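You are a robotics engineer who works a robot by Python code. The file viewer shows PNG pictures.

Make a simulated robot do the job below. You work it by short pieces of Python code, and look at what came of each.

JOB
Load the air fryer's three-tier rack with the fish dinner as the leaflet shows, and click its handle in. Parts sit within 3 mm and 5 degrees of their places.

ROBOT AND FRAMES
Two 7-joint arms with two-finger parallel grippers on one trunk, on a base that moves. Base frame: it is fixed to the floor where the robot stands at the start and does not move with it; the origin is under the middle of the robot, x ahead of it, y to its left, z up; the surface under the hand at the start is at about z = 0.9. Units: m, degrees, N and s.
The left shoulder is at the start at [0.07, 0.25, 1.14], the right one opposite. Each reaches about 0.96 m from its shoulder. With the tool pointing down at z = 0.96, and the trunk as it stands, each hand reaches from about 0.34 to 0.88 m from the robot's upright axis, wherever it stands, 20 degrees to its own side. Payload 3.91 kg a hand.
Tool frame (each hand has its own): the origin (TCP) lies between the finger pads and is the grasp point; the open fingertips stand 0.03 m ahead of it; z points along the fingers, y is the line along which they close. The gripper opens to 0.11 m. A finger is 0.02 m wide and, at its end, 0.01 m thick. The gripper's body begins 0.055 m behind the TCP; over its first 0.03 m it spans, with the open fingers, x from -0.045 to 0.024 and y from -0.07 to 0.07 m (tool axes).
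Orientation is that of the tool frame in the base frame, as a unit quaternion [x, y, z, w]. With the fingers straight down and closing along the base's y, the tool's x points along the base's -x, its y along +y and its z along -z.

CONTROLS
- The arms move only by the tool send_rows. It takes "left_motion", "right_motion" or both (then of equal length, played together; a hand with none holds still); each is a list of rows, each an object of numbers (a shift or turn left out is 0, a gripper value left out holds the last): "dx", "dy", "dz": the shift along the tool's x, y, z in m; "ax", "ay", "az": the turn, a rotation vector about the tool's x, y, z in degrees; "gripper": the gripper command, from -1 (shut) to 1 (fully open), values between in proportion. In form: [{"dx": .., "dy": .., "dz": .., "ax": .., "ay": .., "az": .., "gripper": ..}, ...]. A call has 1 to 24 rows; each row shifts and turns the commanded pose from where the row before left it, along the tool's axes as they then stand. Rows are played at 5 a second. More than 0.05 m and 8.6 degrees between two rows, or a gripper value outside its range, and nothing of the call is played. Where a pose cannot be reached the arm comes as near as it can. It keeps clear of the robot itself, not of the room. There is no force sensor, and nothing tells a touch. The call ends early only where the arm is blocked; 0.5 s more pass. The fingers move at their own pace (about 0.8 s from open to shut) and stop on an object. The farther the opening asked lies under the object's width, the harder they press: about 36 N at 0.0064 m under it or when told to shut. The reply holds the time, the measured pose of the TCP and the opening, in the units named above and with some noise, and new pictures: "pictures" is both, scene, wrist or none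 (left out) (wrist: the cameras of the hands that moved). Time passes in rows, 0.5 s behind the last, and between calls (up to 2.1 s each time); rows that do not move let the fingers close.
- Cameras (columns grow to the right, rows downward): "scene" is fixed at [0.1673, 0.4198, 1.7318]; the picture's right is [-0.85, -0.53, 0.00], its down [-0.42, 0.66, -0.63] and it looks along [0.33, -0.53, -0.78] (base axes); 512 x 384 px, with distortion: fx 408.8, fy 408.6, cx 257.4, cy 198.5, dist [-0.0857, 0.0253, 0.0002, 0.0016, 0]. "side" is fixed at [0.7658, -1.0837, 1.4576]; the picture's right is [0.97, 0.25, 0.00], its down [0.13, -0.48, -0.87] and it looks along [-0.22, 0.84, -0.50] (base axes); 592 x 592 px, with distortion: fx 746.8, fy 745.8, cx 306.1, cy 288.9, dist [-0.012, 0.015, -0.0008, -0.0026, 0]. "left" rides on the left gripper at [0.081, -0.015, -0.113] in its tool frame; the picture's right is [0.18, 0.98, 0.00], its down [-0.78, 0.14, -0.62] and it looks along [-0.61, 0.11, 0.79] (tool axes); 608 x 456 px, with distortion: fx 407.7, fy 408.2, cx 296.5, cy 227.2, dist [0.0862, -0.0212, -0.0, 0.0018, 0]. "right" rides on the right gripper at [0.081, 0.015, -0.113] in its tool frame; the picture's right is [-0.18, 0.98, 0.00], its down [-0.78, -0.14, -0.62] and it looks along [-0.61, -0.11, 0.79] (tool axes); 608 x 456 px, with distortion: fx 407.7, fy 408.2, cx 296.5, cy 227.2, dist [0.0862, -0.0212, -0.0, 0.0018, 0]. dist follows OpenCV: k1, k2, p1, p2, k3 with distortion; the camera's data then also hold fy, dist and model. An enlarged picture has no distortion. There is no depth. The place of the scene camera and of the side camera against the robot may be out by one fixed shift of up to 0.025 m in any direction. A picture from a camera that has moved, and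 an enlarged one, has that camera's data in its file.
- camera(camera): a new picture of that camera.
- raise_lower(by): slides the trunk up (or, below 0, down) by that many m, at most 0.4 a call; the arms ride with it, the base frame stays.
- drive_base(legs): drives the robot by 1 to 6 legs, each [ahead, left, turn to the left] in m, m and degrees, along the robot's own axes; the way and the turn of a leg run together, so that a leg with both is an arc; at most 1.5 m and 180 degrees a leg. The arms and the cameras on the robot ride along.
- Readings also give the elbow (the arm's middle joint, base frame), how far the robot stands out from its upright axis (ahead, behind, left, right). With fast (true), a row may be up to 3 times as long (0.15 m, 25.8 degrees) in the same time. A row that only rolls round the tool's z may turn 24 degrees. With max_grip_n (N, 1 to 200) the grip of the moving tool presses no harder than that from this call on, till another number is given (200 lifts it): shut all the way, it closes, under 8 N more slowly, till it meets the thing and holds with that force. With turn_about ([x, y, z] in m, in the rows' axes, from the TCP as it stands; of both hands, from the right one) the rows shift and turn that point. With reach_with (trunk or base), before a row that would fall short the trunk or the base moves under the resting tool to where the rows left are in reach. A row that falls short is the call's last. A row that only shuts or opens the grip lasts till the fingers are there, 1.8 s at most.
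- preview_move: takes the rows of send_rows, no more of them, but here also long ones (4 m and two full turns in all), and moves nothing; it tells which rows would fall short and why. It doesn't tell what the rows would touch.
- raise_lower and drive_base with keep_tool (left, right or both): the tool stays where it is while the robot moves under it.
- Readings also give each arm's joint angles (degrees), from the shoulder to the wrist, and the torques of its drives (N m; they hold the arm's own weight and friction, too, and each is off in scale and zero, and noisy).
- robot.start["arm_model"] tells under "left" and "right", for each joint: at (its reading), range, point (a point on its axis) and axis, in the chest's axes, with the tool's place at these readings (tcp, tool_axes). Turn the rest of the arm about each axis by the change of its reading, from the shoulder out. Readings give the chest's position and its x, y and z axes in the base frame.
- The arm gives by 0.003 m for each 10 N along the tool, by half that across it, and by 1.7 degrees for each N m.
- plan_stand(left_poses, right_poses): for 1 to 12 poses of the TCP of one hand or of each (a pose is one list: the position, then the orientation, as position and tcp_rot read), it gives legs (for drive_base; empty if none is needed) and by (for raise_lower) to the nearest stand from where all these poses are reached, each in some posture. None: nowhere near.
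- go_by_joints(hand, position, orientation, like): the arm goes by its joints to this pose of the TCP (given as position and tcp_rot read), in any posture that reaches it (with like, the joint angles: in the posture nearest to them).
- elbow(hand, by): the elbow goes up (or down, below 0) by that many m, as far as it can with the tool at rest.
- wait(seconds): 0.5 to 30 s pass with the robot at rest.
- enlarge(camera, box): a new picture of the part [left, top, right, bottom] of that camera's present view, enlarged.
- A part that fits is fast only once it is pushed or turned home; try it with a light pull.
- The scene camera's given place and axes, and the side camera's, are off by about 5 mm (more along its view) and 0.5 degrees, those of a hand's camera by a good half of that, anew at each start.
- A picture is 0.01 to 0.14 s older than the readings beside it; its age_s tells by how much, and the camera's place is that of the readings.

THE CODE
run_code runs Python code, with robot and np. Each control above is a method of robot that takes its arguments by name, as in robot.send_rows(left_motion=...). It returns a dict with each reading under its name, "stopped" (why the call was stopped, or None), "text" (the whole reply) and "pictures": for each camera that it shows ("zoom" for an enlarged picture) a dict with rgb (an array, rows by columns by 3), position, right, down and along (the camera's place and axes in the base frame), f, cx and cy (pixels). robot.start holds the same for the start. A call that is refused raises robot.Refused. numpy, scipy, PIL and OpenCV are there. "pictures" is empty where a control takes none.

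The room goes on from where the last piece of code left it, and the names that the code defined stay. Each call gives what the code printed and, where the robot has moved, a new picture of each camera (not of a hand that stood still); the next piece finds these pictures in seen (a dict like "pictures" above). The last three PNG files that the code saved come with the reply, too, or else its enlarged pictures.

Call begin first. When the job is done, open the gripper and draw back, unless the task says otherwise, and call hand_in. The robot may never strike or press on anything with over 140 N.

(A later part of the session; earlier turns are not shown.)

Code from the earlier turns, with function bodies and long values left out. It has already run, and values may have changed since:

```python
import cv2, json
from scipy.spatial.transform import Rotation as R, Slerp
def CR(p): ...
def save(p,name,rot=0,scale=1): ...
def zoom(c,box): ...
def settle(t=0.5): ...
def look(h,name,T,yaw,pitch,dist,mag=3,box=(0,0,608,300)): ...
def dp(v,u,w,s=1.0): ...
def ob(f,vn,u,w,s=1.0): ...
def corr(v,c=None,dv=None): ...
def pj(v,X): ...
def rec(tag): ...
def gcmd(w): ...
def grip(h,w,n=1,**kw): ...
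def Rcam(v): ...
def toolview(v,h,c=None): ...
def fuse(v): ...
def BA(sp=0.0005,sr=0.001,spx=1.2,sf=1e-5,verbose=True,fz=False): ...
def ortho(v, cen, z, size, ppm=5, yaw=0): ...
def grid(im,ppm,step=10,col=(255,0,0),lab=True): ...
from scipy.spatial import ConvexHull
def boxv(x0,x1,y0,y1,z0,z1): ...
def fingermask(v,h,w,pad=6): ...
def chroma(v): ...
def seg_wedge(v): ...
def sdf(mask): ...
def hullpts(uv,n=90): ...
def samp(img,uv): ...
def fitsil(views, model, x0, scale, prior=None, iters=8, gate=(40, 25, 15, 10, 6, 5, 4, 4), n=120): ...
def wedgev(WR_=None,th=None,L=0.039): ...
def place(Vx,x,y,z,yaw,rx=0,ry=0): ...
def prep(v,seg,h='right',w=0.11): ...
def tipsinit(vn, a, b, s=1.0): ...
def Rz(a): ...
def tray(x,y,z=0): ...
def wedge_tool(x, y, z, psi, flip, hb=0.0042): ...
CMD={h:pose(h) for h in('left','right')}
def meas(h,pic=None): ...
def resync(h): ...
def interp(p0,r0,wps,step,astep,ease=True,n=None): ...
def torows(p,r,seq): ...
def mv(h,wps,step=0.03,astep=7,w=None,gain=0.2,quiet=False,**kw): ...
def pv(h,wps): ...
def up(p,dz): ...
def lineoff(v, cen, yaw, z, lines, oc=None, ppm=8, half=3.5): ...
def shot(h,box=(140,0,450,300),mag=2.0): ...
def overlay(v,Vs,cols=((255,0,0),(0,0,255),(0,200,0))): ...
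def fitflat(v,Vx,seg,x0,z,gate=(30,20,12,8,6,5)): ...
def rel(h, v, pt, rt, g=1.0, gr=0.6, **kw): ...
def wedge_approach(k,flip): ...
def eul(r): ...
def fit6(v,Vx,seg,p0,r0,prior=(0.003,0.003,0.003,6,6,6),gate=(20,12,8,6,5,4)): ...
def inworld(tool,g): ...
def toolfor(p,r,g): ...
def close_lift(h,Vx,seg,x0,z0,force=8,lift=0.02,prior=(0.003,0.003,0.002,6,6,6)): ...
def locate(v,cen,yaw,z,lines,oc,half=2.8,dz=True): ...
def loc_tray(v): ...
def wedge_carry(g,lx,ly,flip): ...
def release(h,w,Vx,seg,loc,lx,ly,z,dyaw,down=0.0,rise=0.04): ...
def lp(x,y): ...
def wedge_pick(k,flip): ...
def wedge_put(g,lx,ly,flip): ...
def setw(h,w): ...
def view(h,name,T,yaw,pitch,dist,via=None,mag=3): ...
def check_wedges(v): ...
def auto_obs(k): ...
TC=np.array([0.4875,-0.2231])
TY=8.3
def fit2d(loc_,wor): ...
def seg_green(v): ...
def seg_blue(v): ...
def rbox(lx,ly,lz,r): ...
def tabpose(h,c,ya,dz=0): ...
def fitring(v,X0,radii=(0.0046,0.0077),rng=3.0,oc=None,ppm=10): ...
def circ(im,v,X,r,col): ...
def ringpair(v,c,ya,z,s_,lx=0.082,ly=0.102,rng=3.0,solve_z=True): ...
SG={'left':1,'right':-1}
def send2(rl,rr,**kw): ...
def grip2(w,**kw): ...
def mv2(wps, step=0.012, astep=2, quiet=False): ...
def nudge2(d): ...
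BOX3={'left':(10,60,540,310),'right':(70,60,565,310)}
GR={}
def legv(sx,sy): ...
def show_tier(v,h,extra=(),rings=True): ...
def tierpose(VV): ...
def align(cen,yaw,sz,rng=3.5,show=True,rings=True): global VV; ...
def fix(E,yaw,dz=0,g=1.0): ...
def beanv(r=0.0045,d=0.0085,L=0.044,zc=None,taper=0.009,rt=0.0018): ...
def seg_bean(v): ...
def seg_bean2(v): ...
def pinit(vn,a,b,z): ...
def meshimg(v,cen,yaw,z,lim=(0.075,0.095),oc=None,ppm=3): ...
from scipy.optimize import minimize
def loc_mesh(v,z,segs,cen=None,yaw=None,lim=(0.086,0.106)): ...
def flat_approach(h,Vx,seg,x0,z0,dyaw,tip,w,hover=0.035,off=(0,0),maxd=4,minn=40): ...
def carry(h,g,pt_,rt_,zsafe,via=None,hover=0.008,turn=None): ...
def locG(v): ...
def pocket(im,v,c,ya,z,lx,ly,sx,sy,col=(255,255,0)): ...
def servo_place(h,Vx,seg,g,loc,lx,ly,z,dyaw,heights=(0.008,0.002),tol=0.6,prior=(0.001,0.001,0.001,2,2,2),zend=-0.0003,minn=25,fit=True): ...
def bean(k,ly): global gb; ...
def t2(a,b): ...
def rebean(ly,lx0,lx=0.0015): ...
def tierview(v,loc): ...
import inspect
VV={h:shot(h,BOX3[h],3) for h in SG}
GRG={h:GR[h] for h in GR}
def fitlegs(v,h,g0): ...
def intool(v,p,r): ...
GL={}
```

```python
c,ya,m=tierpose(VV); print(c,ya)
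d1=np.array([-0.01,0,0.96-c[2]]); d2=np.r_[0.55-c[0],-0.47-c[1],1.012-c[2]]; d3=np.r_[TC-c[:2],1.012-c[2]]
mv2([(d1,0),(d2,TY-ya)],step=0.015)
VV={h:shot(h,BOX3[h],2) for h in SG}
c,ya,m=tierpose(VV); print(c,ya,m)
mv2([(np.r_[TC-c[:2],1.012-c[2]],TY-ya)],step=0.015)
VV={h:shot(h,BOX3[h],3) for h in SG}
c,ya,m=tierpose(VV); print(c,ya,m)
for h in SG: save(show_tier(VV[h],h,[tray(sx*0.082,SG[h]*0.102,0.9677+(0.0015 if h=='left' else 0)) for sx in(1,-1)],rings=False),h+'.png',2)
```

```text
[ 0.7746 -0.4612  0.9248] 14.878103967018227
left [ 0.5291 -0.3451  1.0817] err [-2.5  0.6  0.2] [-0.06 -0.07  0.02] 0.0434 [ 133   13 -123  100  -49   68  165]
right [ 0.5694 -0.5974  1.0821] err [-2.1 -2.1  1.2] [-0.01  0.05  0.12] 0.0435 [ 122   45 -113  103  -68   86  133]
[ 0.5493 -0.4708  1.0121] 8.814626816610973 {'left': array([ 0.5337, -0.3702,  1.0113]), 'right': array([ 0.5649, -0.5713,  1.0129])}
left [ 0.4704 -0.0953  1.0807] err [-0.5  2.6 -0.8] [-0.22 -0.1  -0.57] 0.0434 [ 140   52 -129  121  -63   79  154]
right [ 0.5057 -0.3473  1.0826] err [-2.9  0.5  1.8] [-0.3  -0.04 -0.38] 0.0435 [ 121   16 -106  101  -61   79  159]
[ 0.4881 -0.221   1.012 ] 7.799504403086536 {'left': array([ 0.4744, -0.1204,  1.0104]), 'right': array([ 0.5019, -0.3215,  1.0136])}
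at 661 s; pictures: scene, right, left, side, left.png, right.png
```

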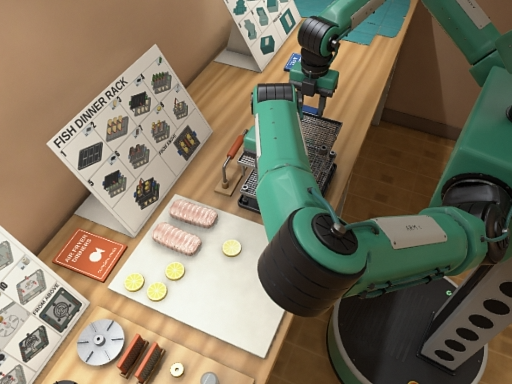

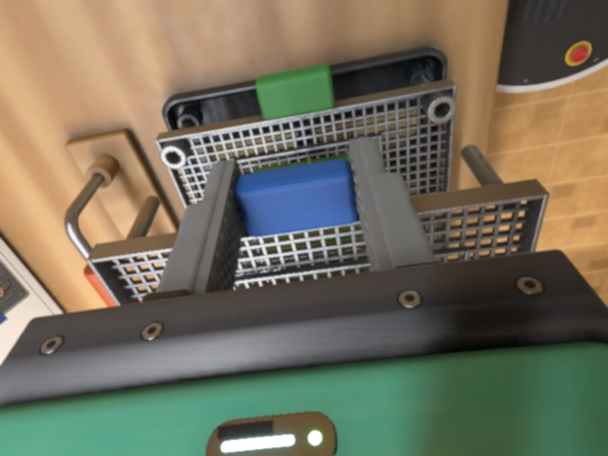

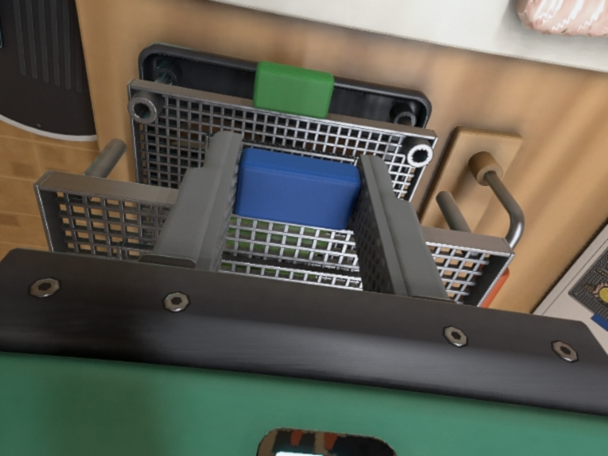

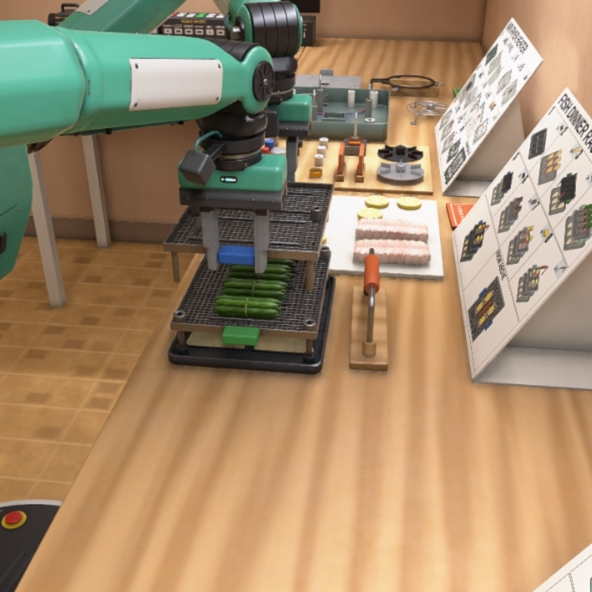

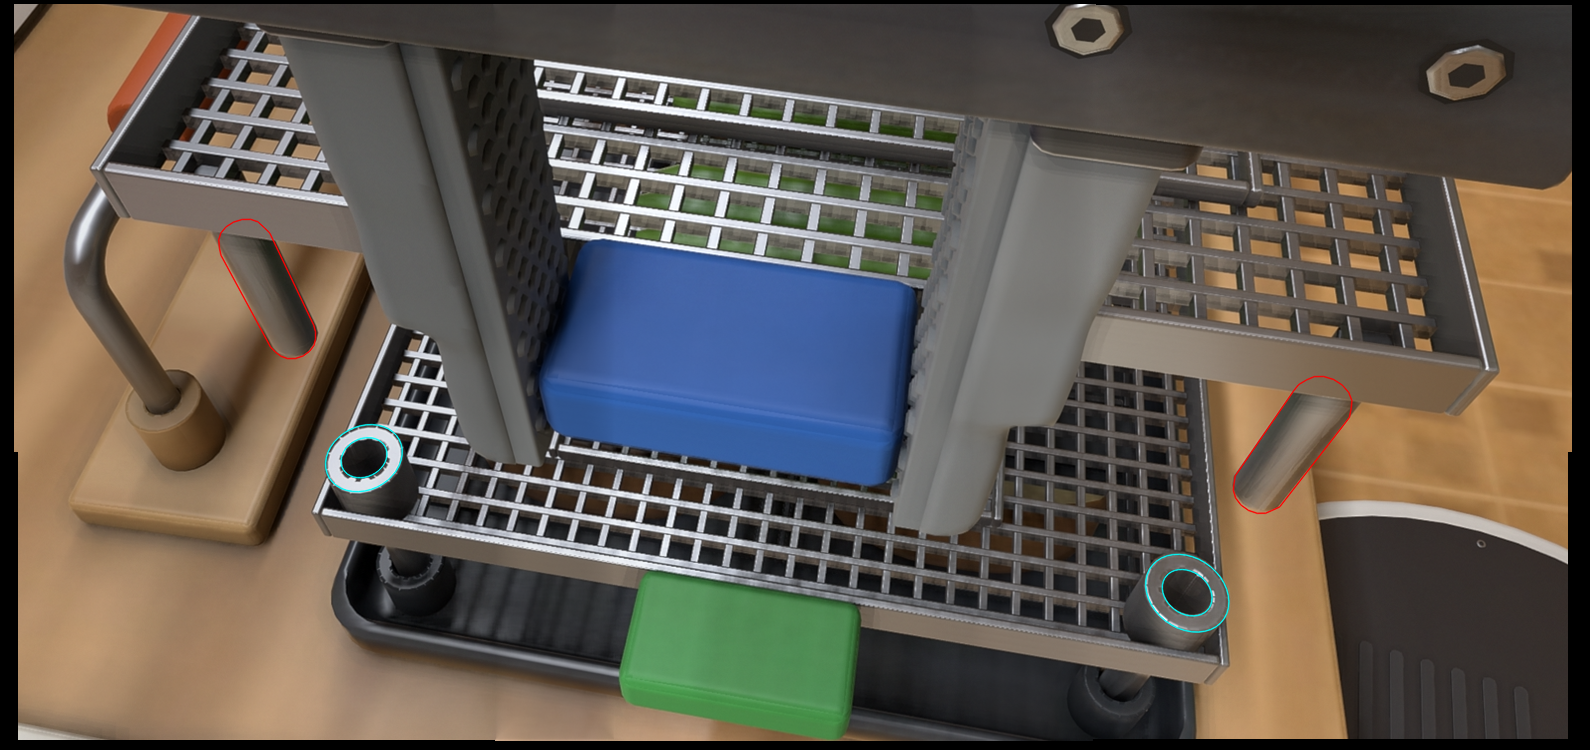

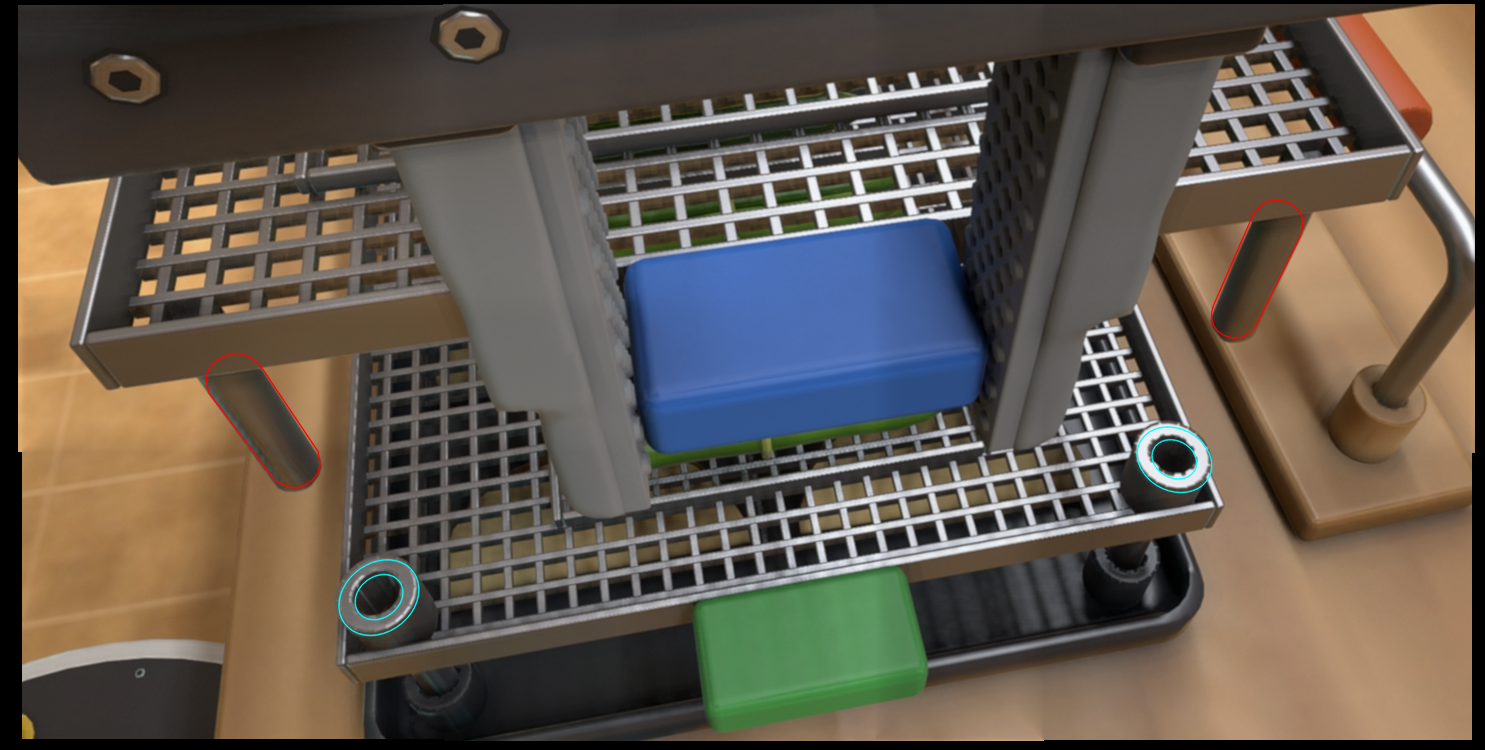

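```python
mv2([(np.r_[TC-c[:2],-0.030]*[0.6,0.6,1],(TY-ya)*0.6)],step=0.006)
E=align(TC,TY,0.9677,rings=False)
```

```text
left [ 0.4699 -0.0981  1.0526] err [-0.   1.1  1.1] [ 0.05 -0.1  -0.33] 0.0434 [ 138   52 -130  122  -66   76  156]
right [ 0.5075 -0.3499  1.0507] err [-1.3 -1.  -0.1] [ 0.12 -0.03 -0.12] 0.0435 [ 119   16 -108  102  -64   76  160]
left leg-socket mm [ 1.2 -0.8 12.2] [ 1.2 -0.9 12.6] dz 2.1
right leg-socket mm [ 1.6 -0.3 15. ] [ 1.6 -0.8 14.6] dz -0.7
at 665 s; pictures: scene, right, left, side, left.png, right.png
```

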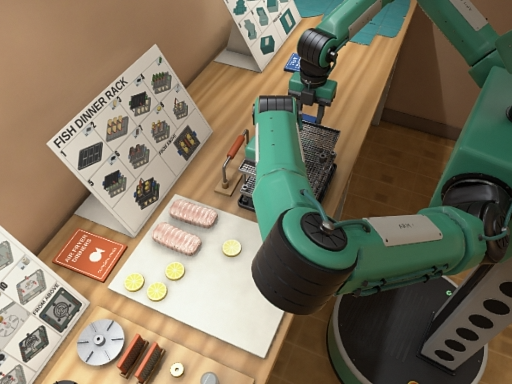

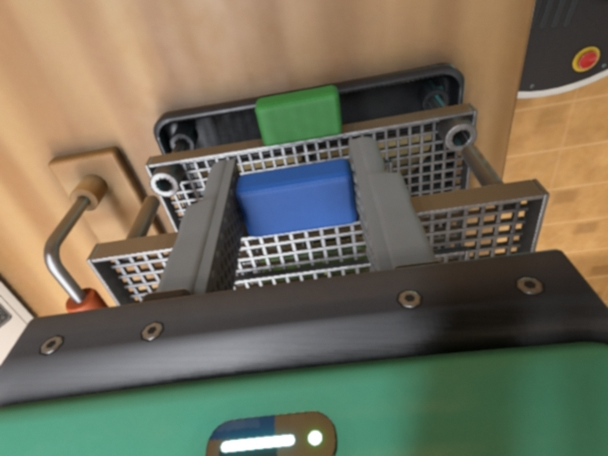

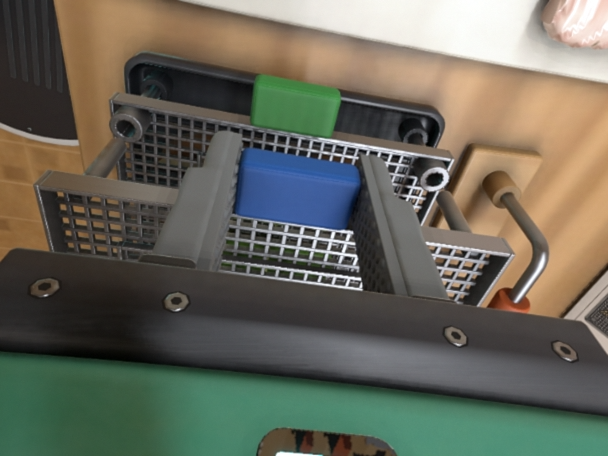

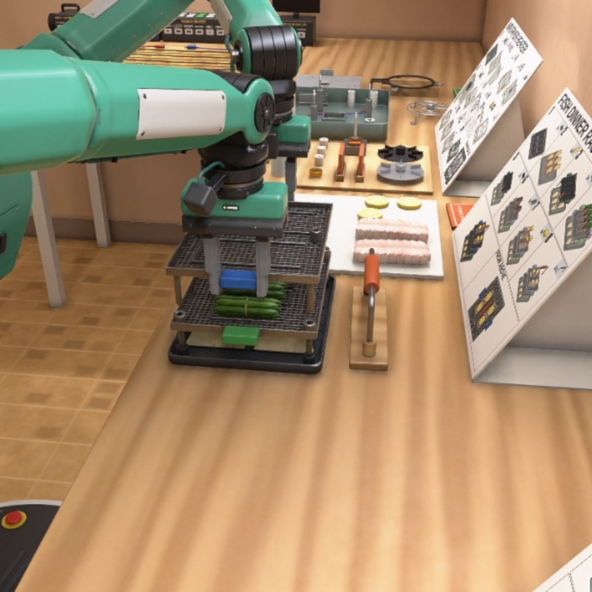

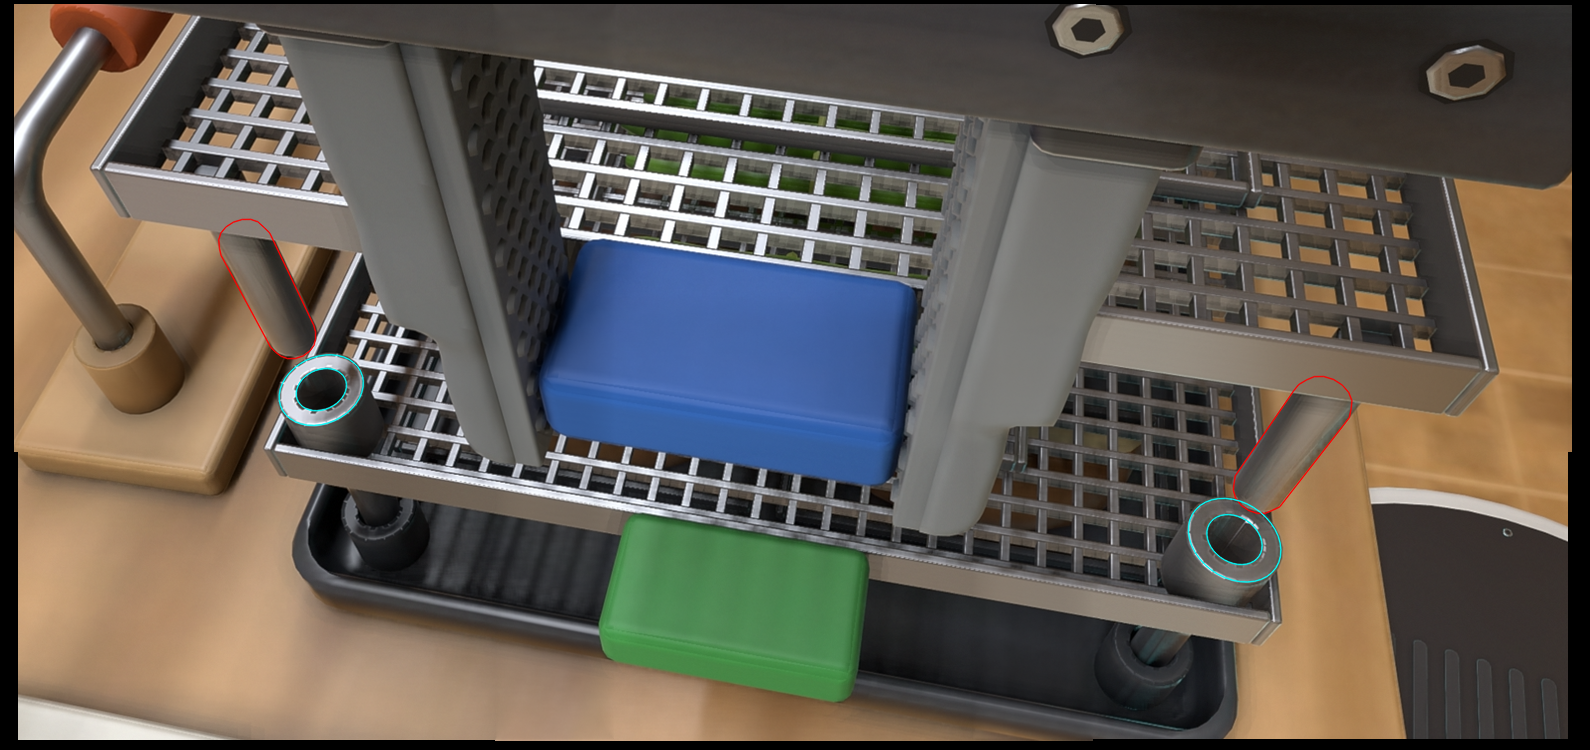

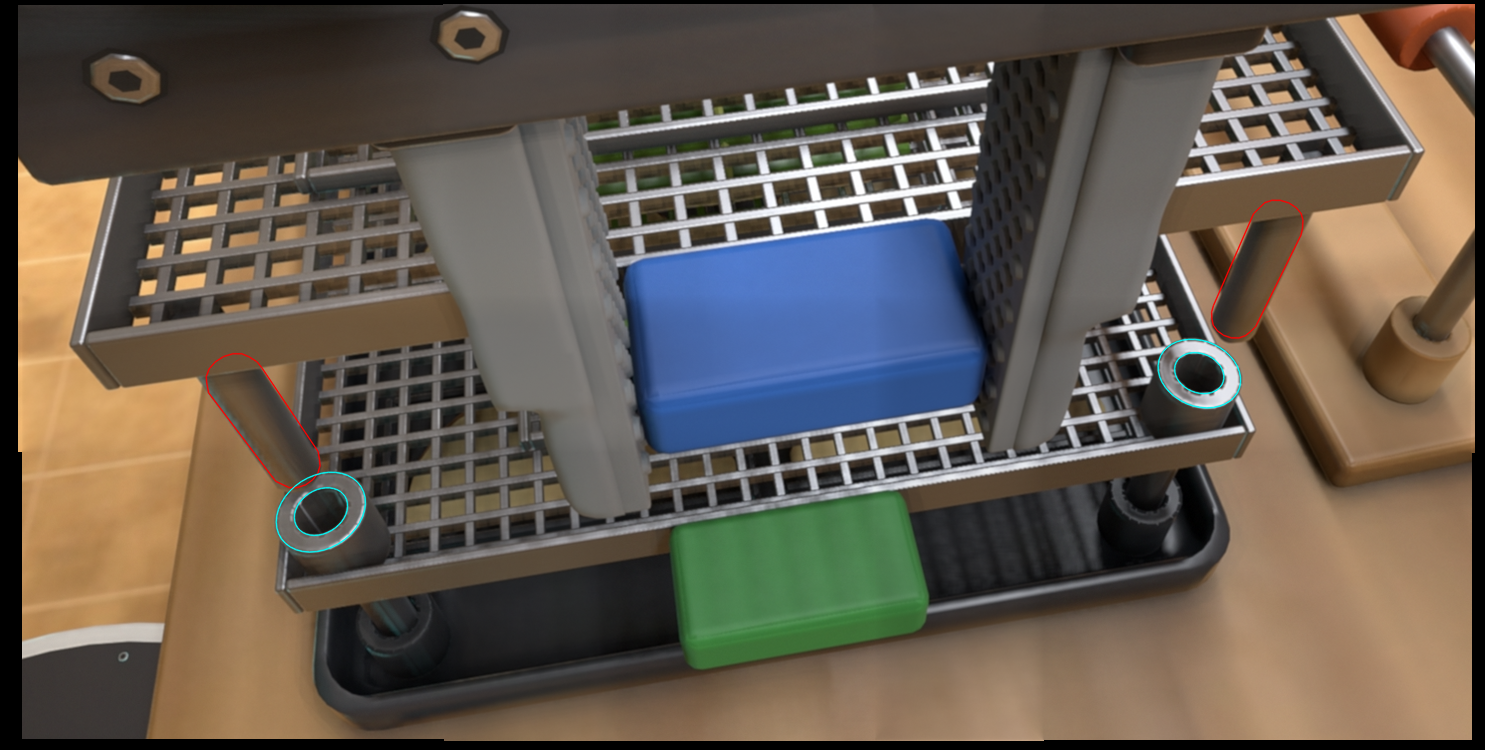

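```python
fix(E,TY,-0.007,g=0.6)
E=align(TC,TY,0.9677,rings=False)
```

```text
shift [ 1.4251 -0.6839] turn 0.11363906415427392
left leg-socket mm [0.6 0.6 5.2] [0.6 0.3 5.8] dz 1.5
right leg-socket mm [1.1 1.1 7.7] [1.1 0.3 7.3] dz 0.4
at 667 s; pictures: scene, right, left, side, left.png, right.png
```

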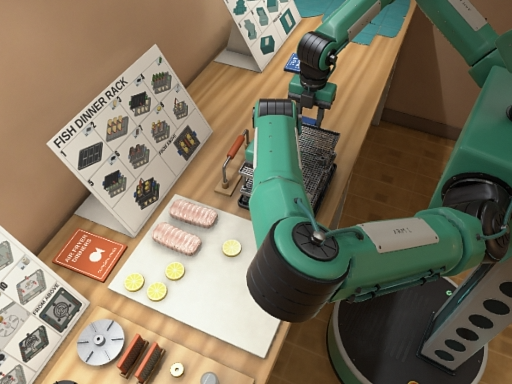

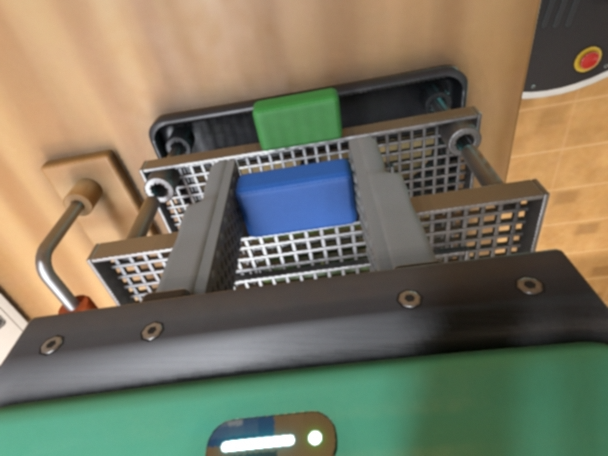

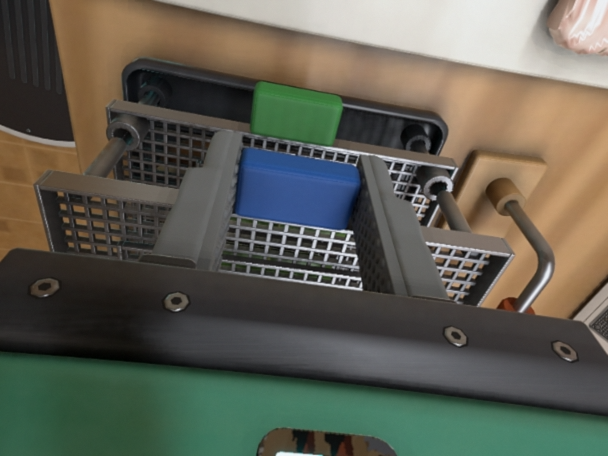

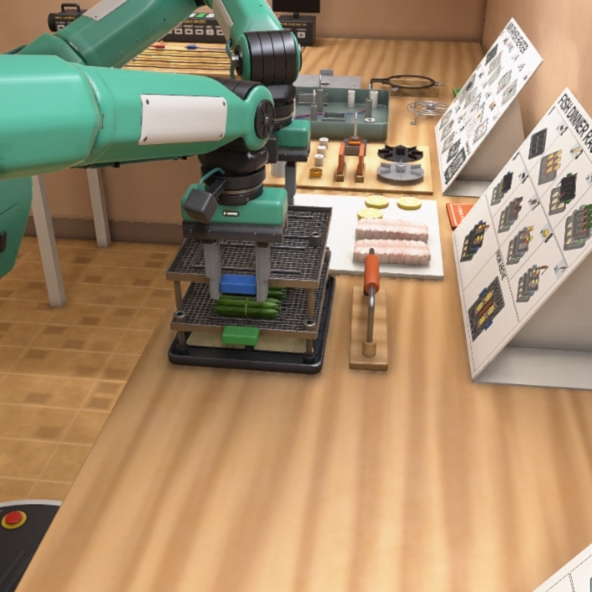

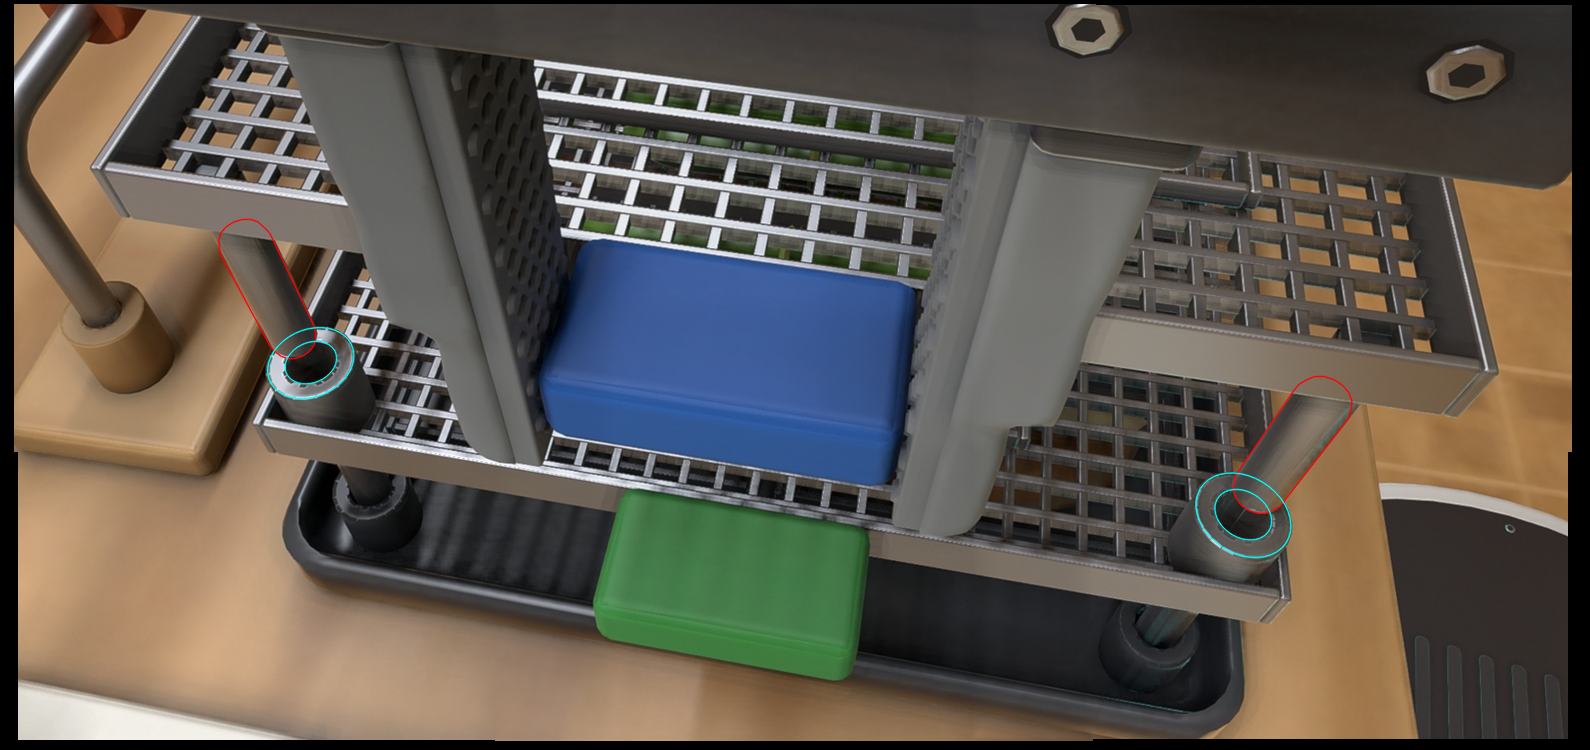

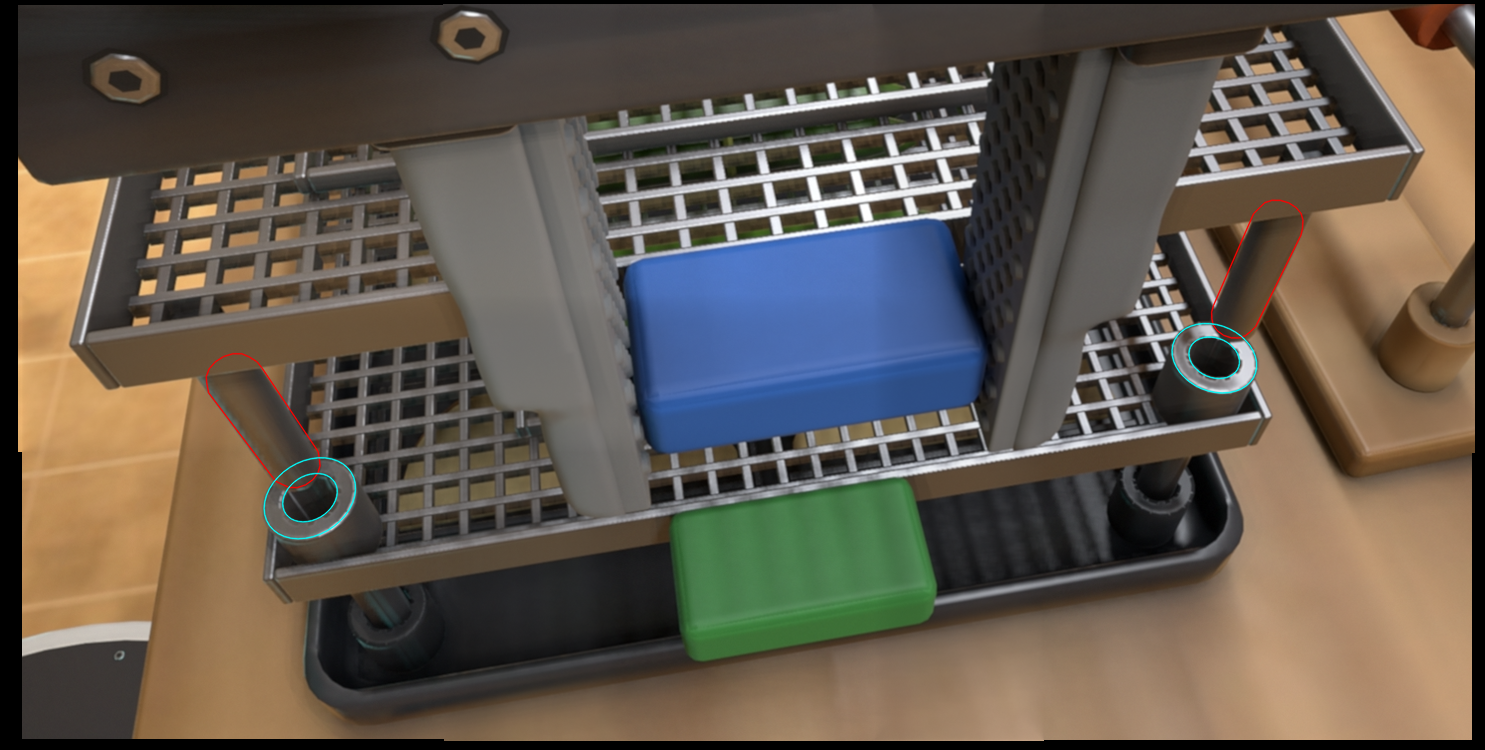

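```python
mv2([(Rz(TY).apply([-0.0007,-0.0002,-0.004]),0),(Rz(TY).apply([-0.0007,-0.0002,-0.009]),0)],step=0.003,quiet=True)
E=align(TC,TY,0.9677,rings=False)
```

```text
left leg-socket mm [-0.4 -0.2 -3.8] [-0.4 -0.4 -3.4] dz 1.7
right leg-socket mm [-0.1  0.3 -1.9] [-0.1 -0.1 -2.5] dz -0.2
at 670 s; pictures: scene, right, left, side, left.png, right.png
```

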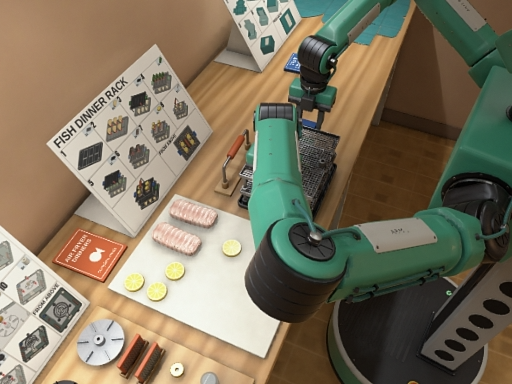

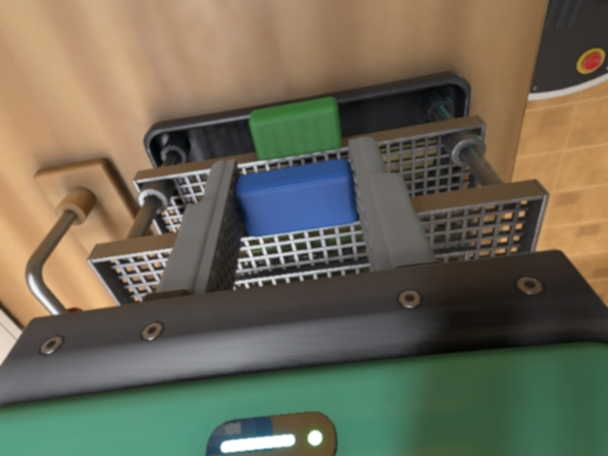

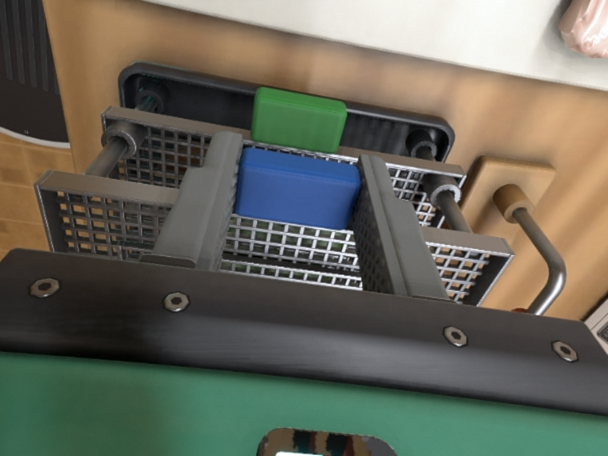

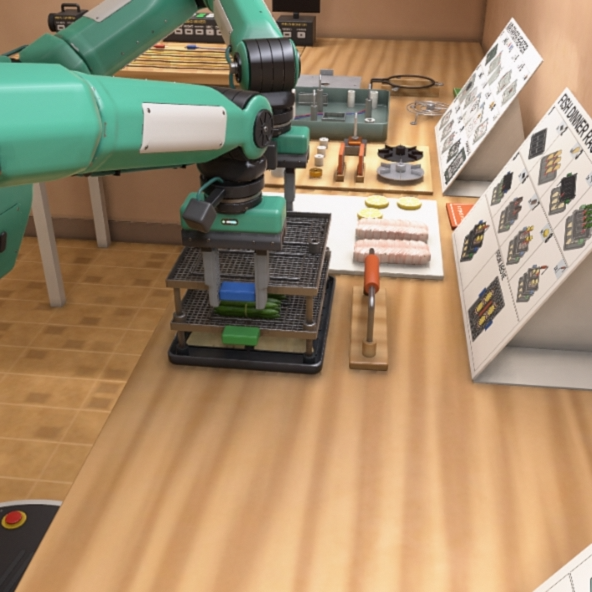

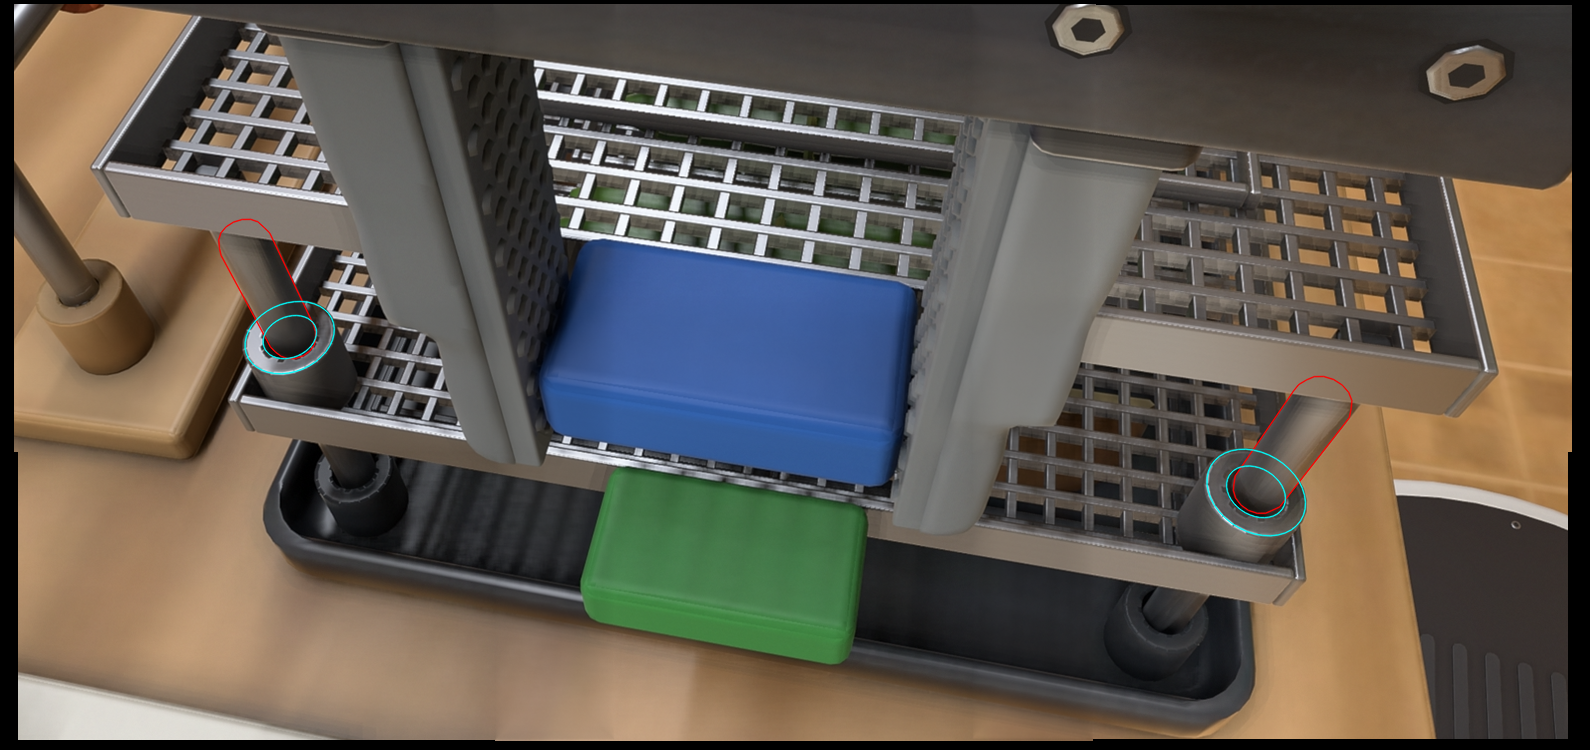

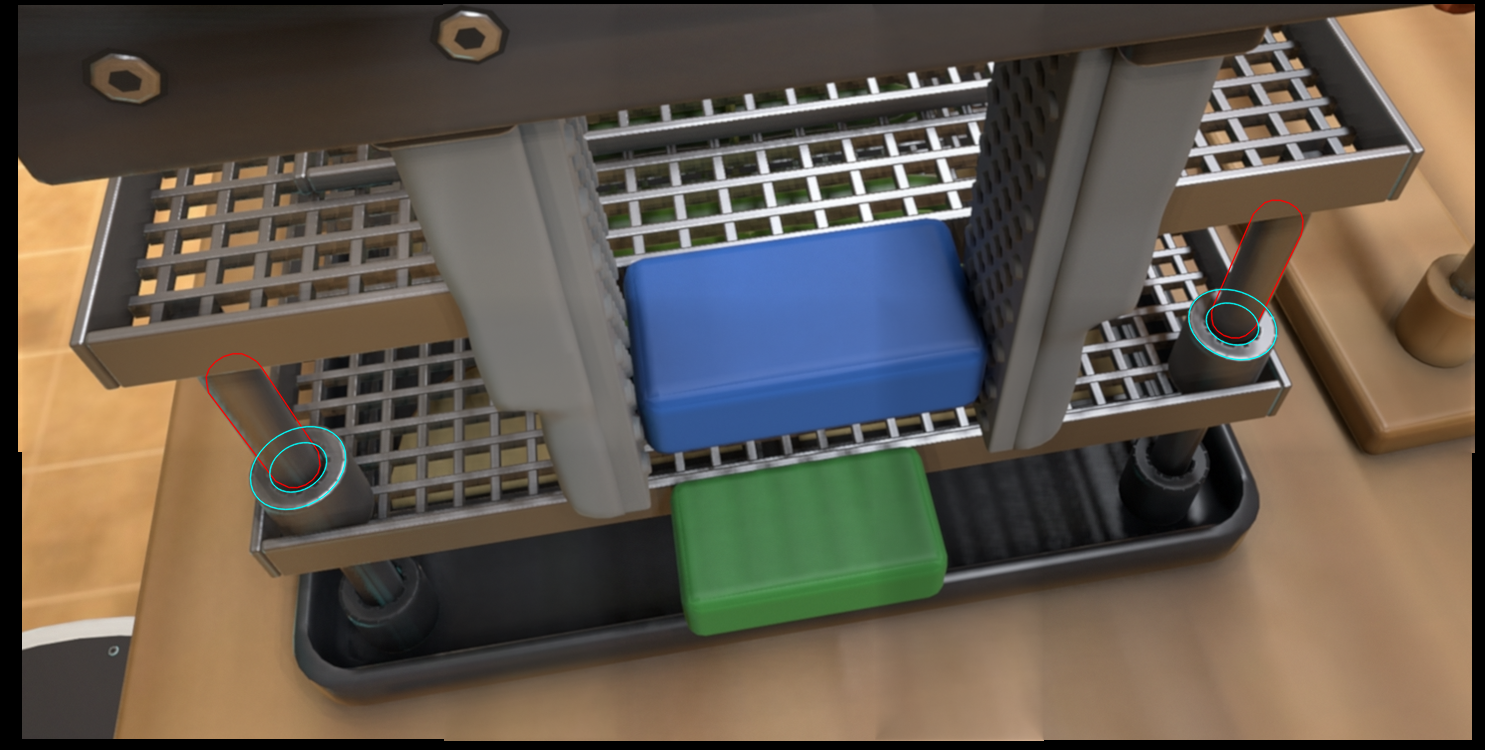

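```python
for dz in(-0.005,-0.004,-0.003):
    mv2([([0,0,dz],0)],step=0.002,quiet=True)
    E=align(TC,TY,0.9677,rings=False)
    print([np.round((VV[h]['tool'][0]-CMD[h][0])*1000,1) for h in SG])
```

```text
left leg-socket mm [-0.4  0.2 -8.2] [-0.4 -0.6 -8.5] dz 2.5
right leg-socket mm [ 0.4  0.7 -6. ] [ 0.4  0.  -7.1] dz 0.4
[array([-0.9,  1.8,  1.7]), array([-1.4, -1.3,  0.6])]
left leg-socket mm [ -0.4   0.2 -12.6] [ -0.4  -0.3 -12.5] dz 1.0
right leg-socket mm [  0.2   0.7 -10.2] [  0.3   0.1 -11.2] dz 0.6
[array([-0.3,  1.6, -0.1]), array([-0.9, -0.3,  0.6])]
left leg-socket mm [ -0.4   0.5 -15.8] [ -0.4   0.1 -15.3] dz 1.3
right leg-socket mm [  0.    1.  -13.7] [  0.    0.5 -14.2] dz 0.3
[array([0.4, 1.5, 0.3]), array([ 0. ,  0.3, -0. ])]
at 677 s; pictures: scene, right, left, side, left.png, right.png
```

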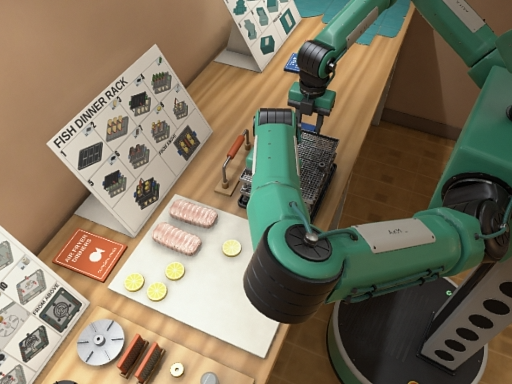

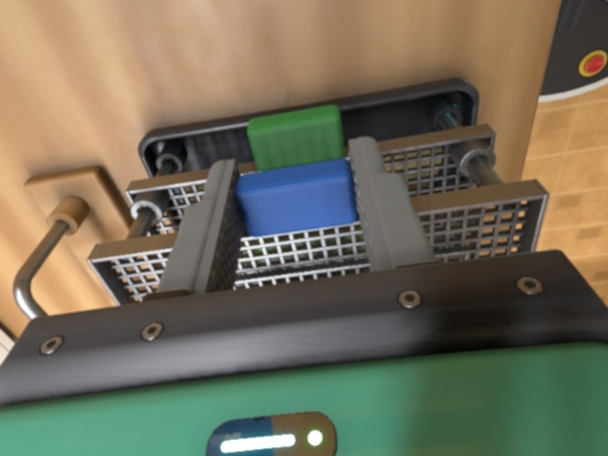

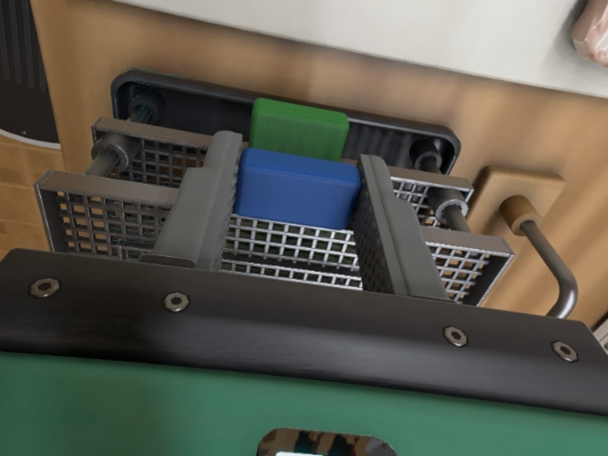

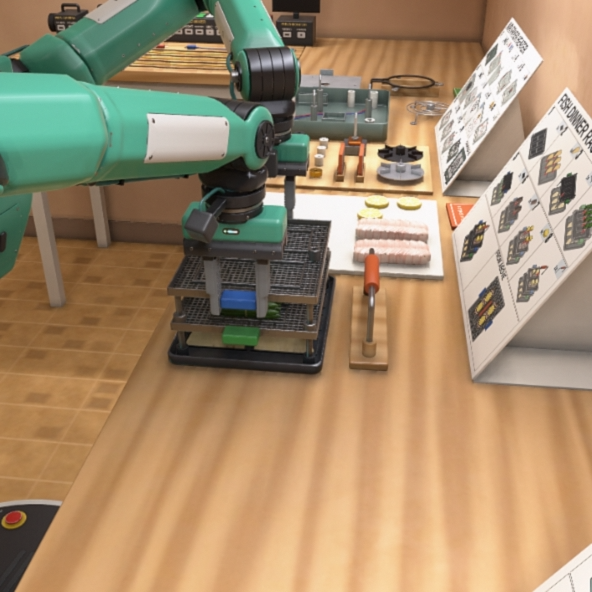

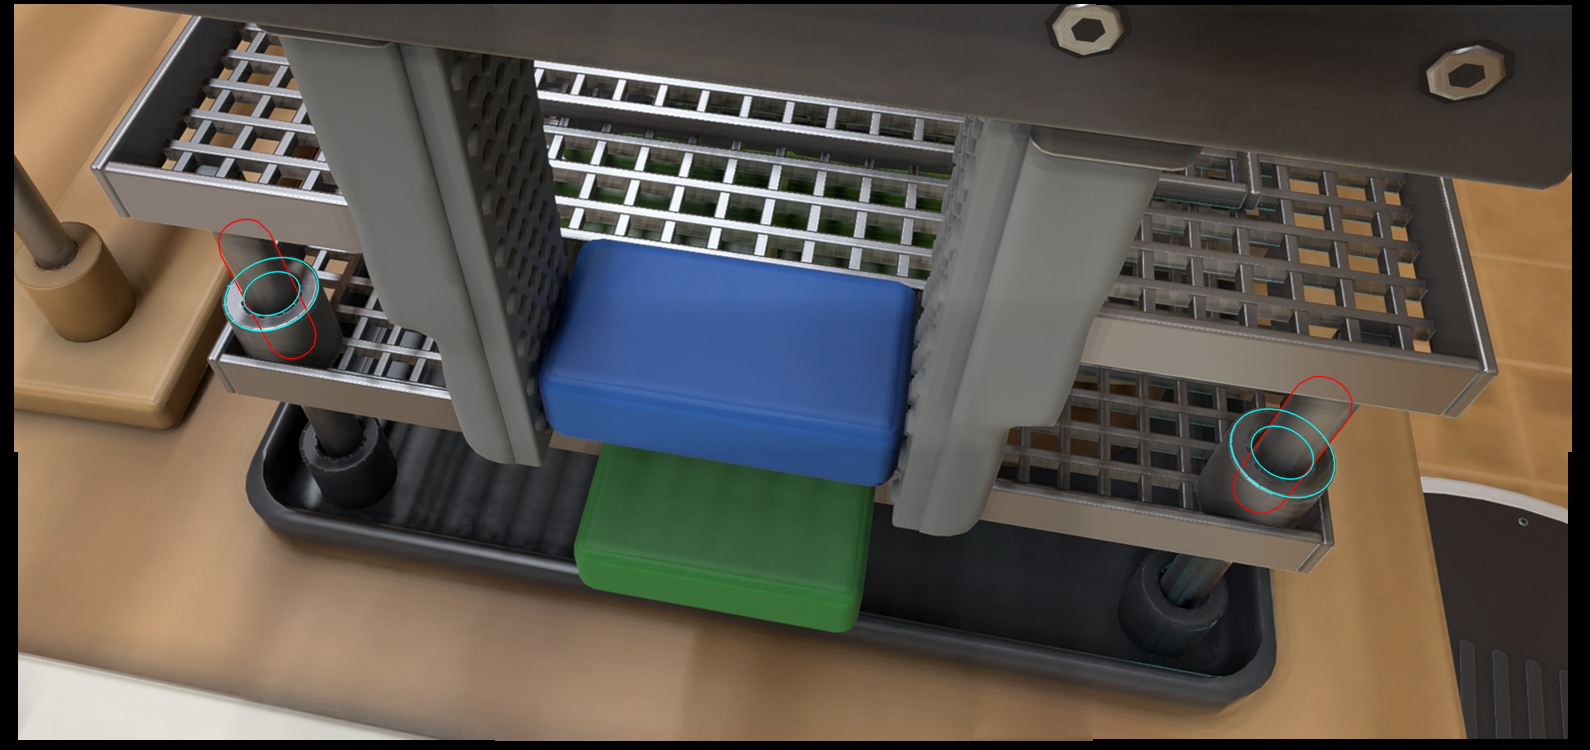

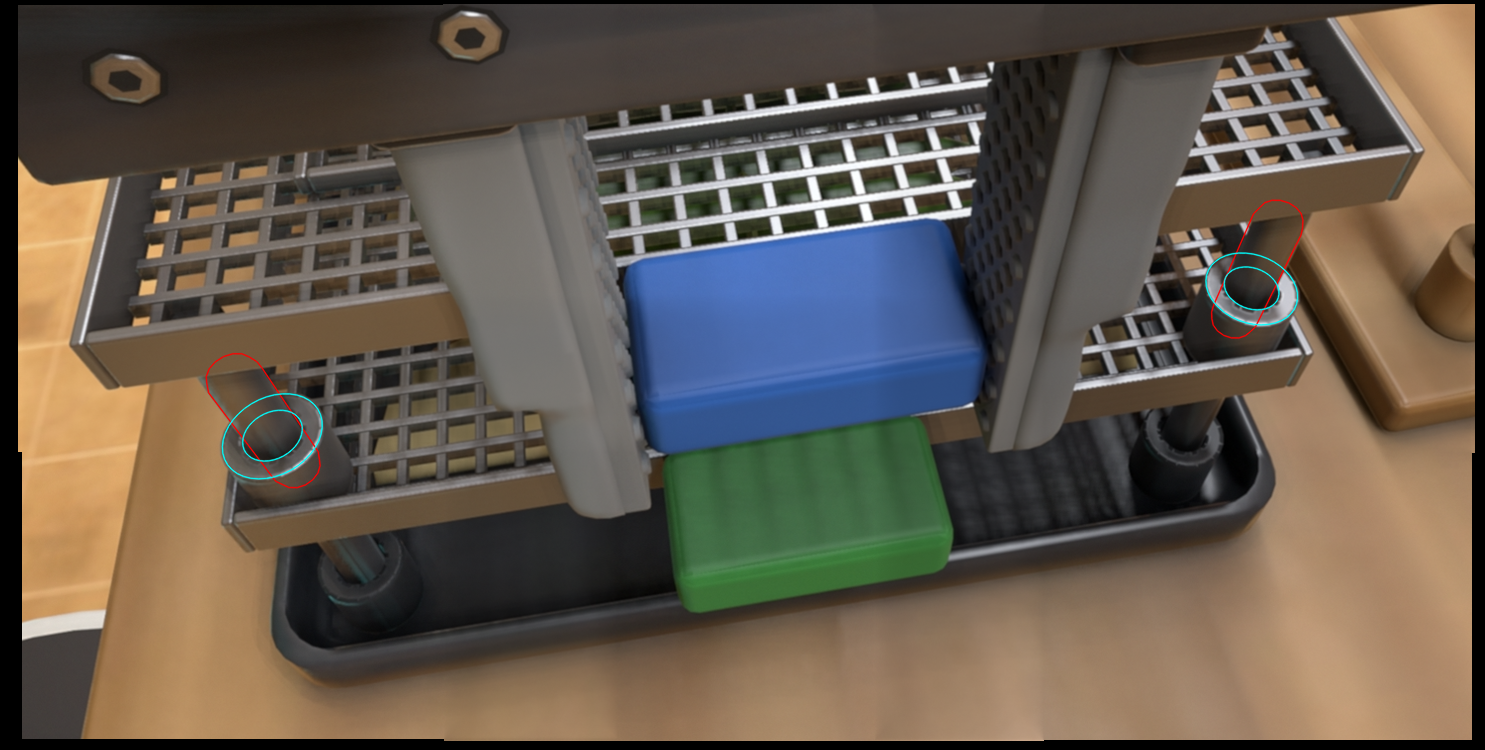

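```python
for dz in(-0.002,-0.002):
    mv2([([0,0,dz],0)],step=0.002,quiet=True)
    E=align(TC,TY,0.9677,rings=False)
    print([np.round((VV[h]['tool'][0]-CMD[h][0])*1000,1) for h in SG])
```

```text
left leg-socket mm [ -0.4  -0.4 -16. ] [ -0.4  -0.4 -15.2] dz 2.5
right leg-socket mm [ -0.4   0.1 -14.8] [ -0.4   0.1 -15.3] dz -0.1
[array([-0.2,  0.6,  3.4]), array([-0.8, -1.8,  0.4])]
left leg-socket mm [ -0.4  -0.6 -16. ] [ -0.4  -0.4 -15.2] dz 2.0
right leg-socket mm [ -0.5   0.  -15.2] [ -0.5   0.1 -15.8] dz 0.2
[array([-0.6,  1.5,  4.9]), array([-1.1, -1.1,  2.3])]
at 681 s; pictures: scene, side, left.png, right.png
```

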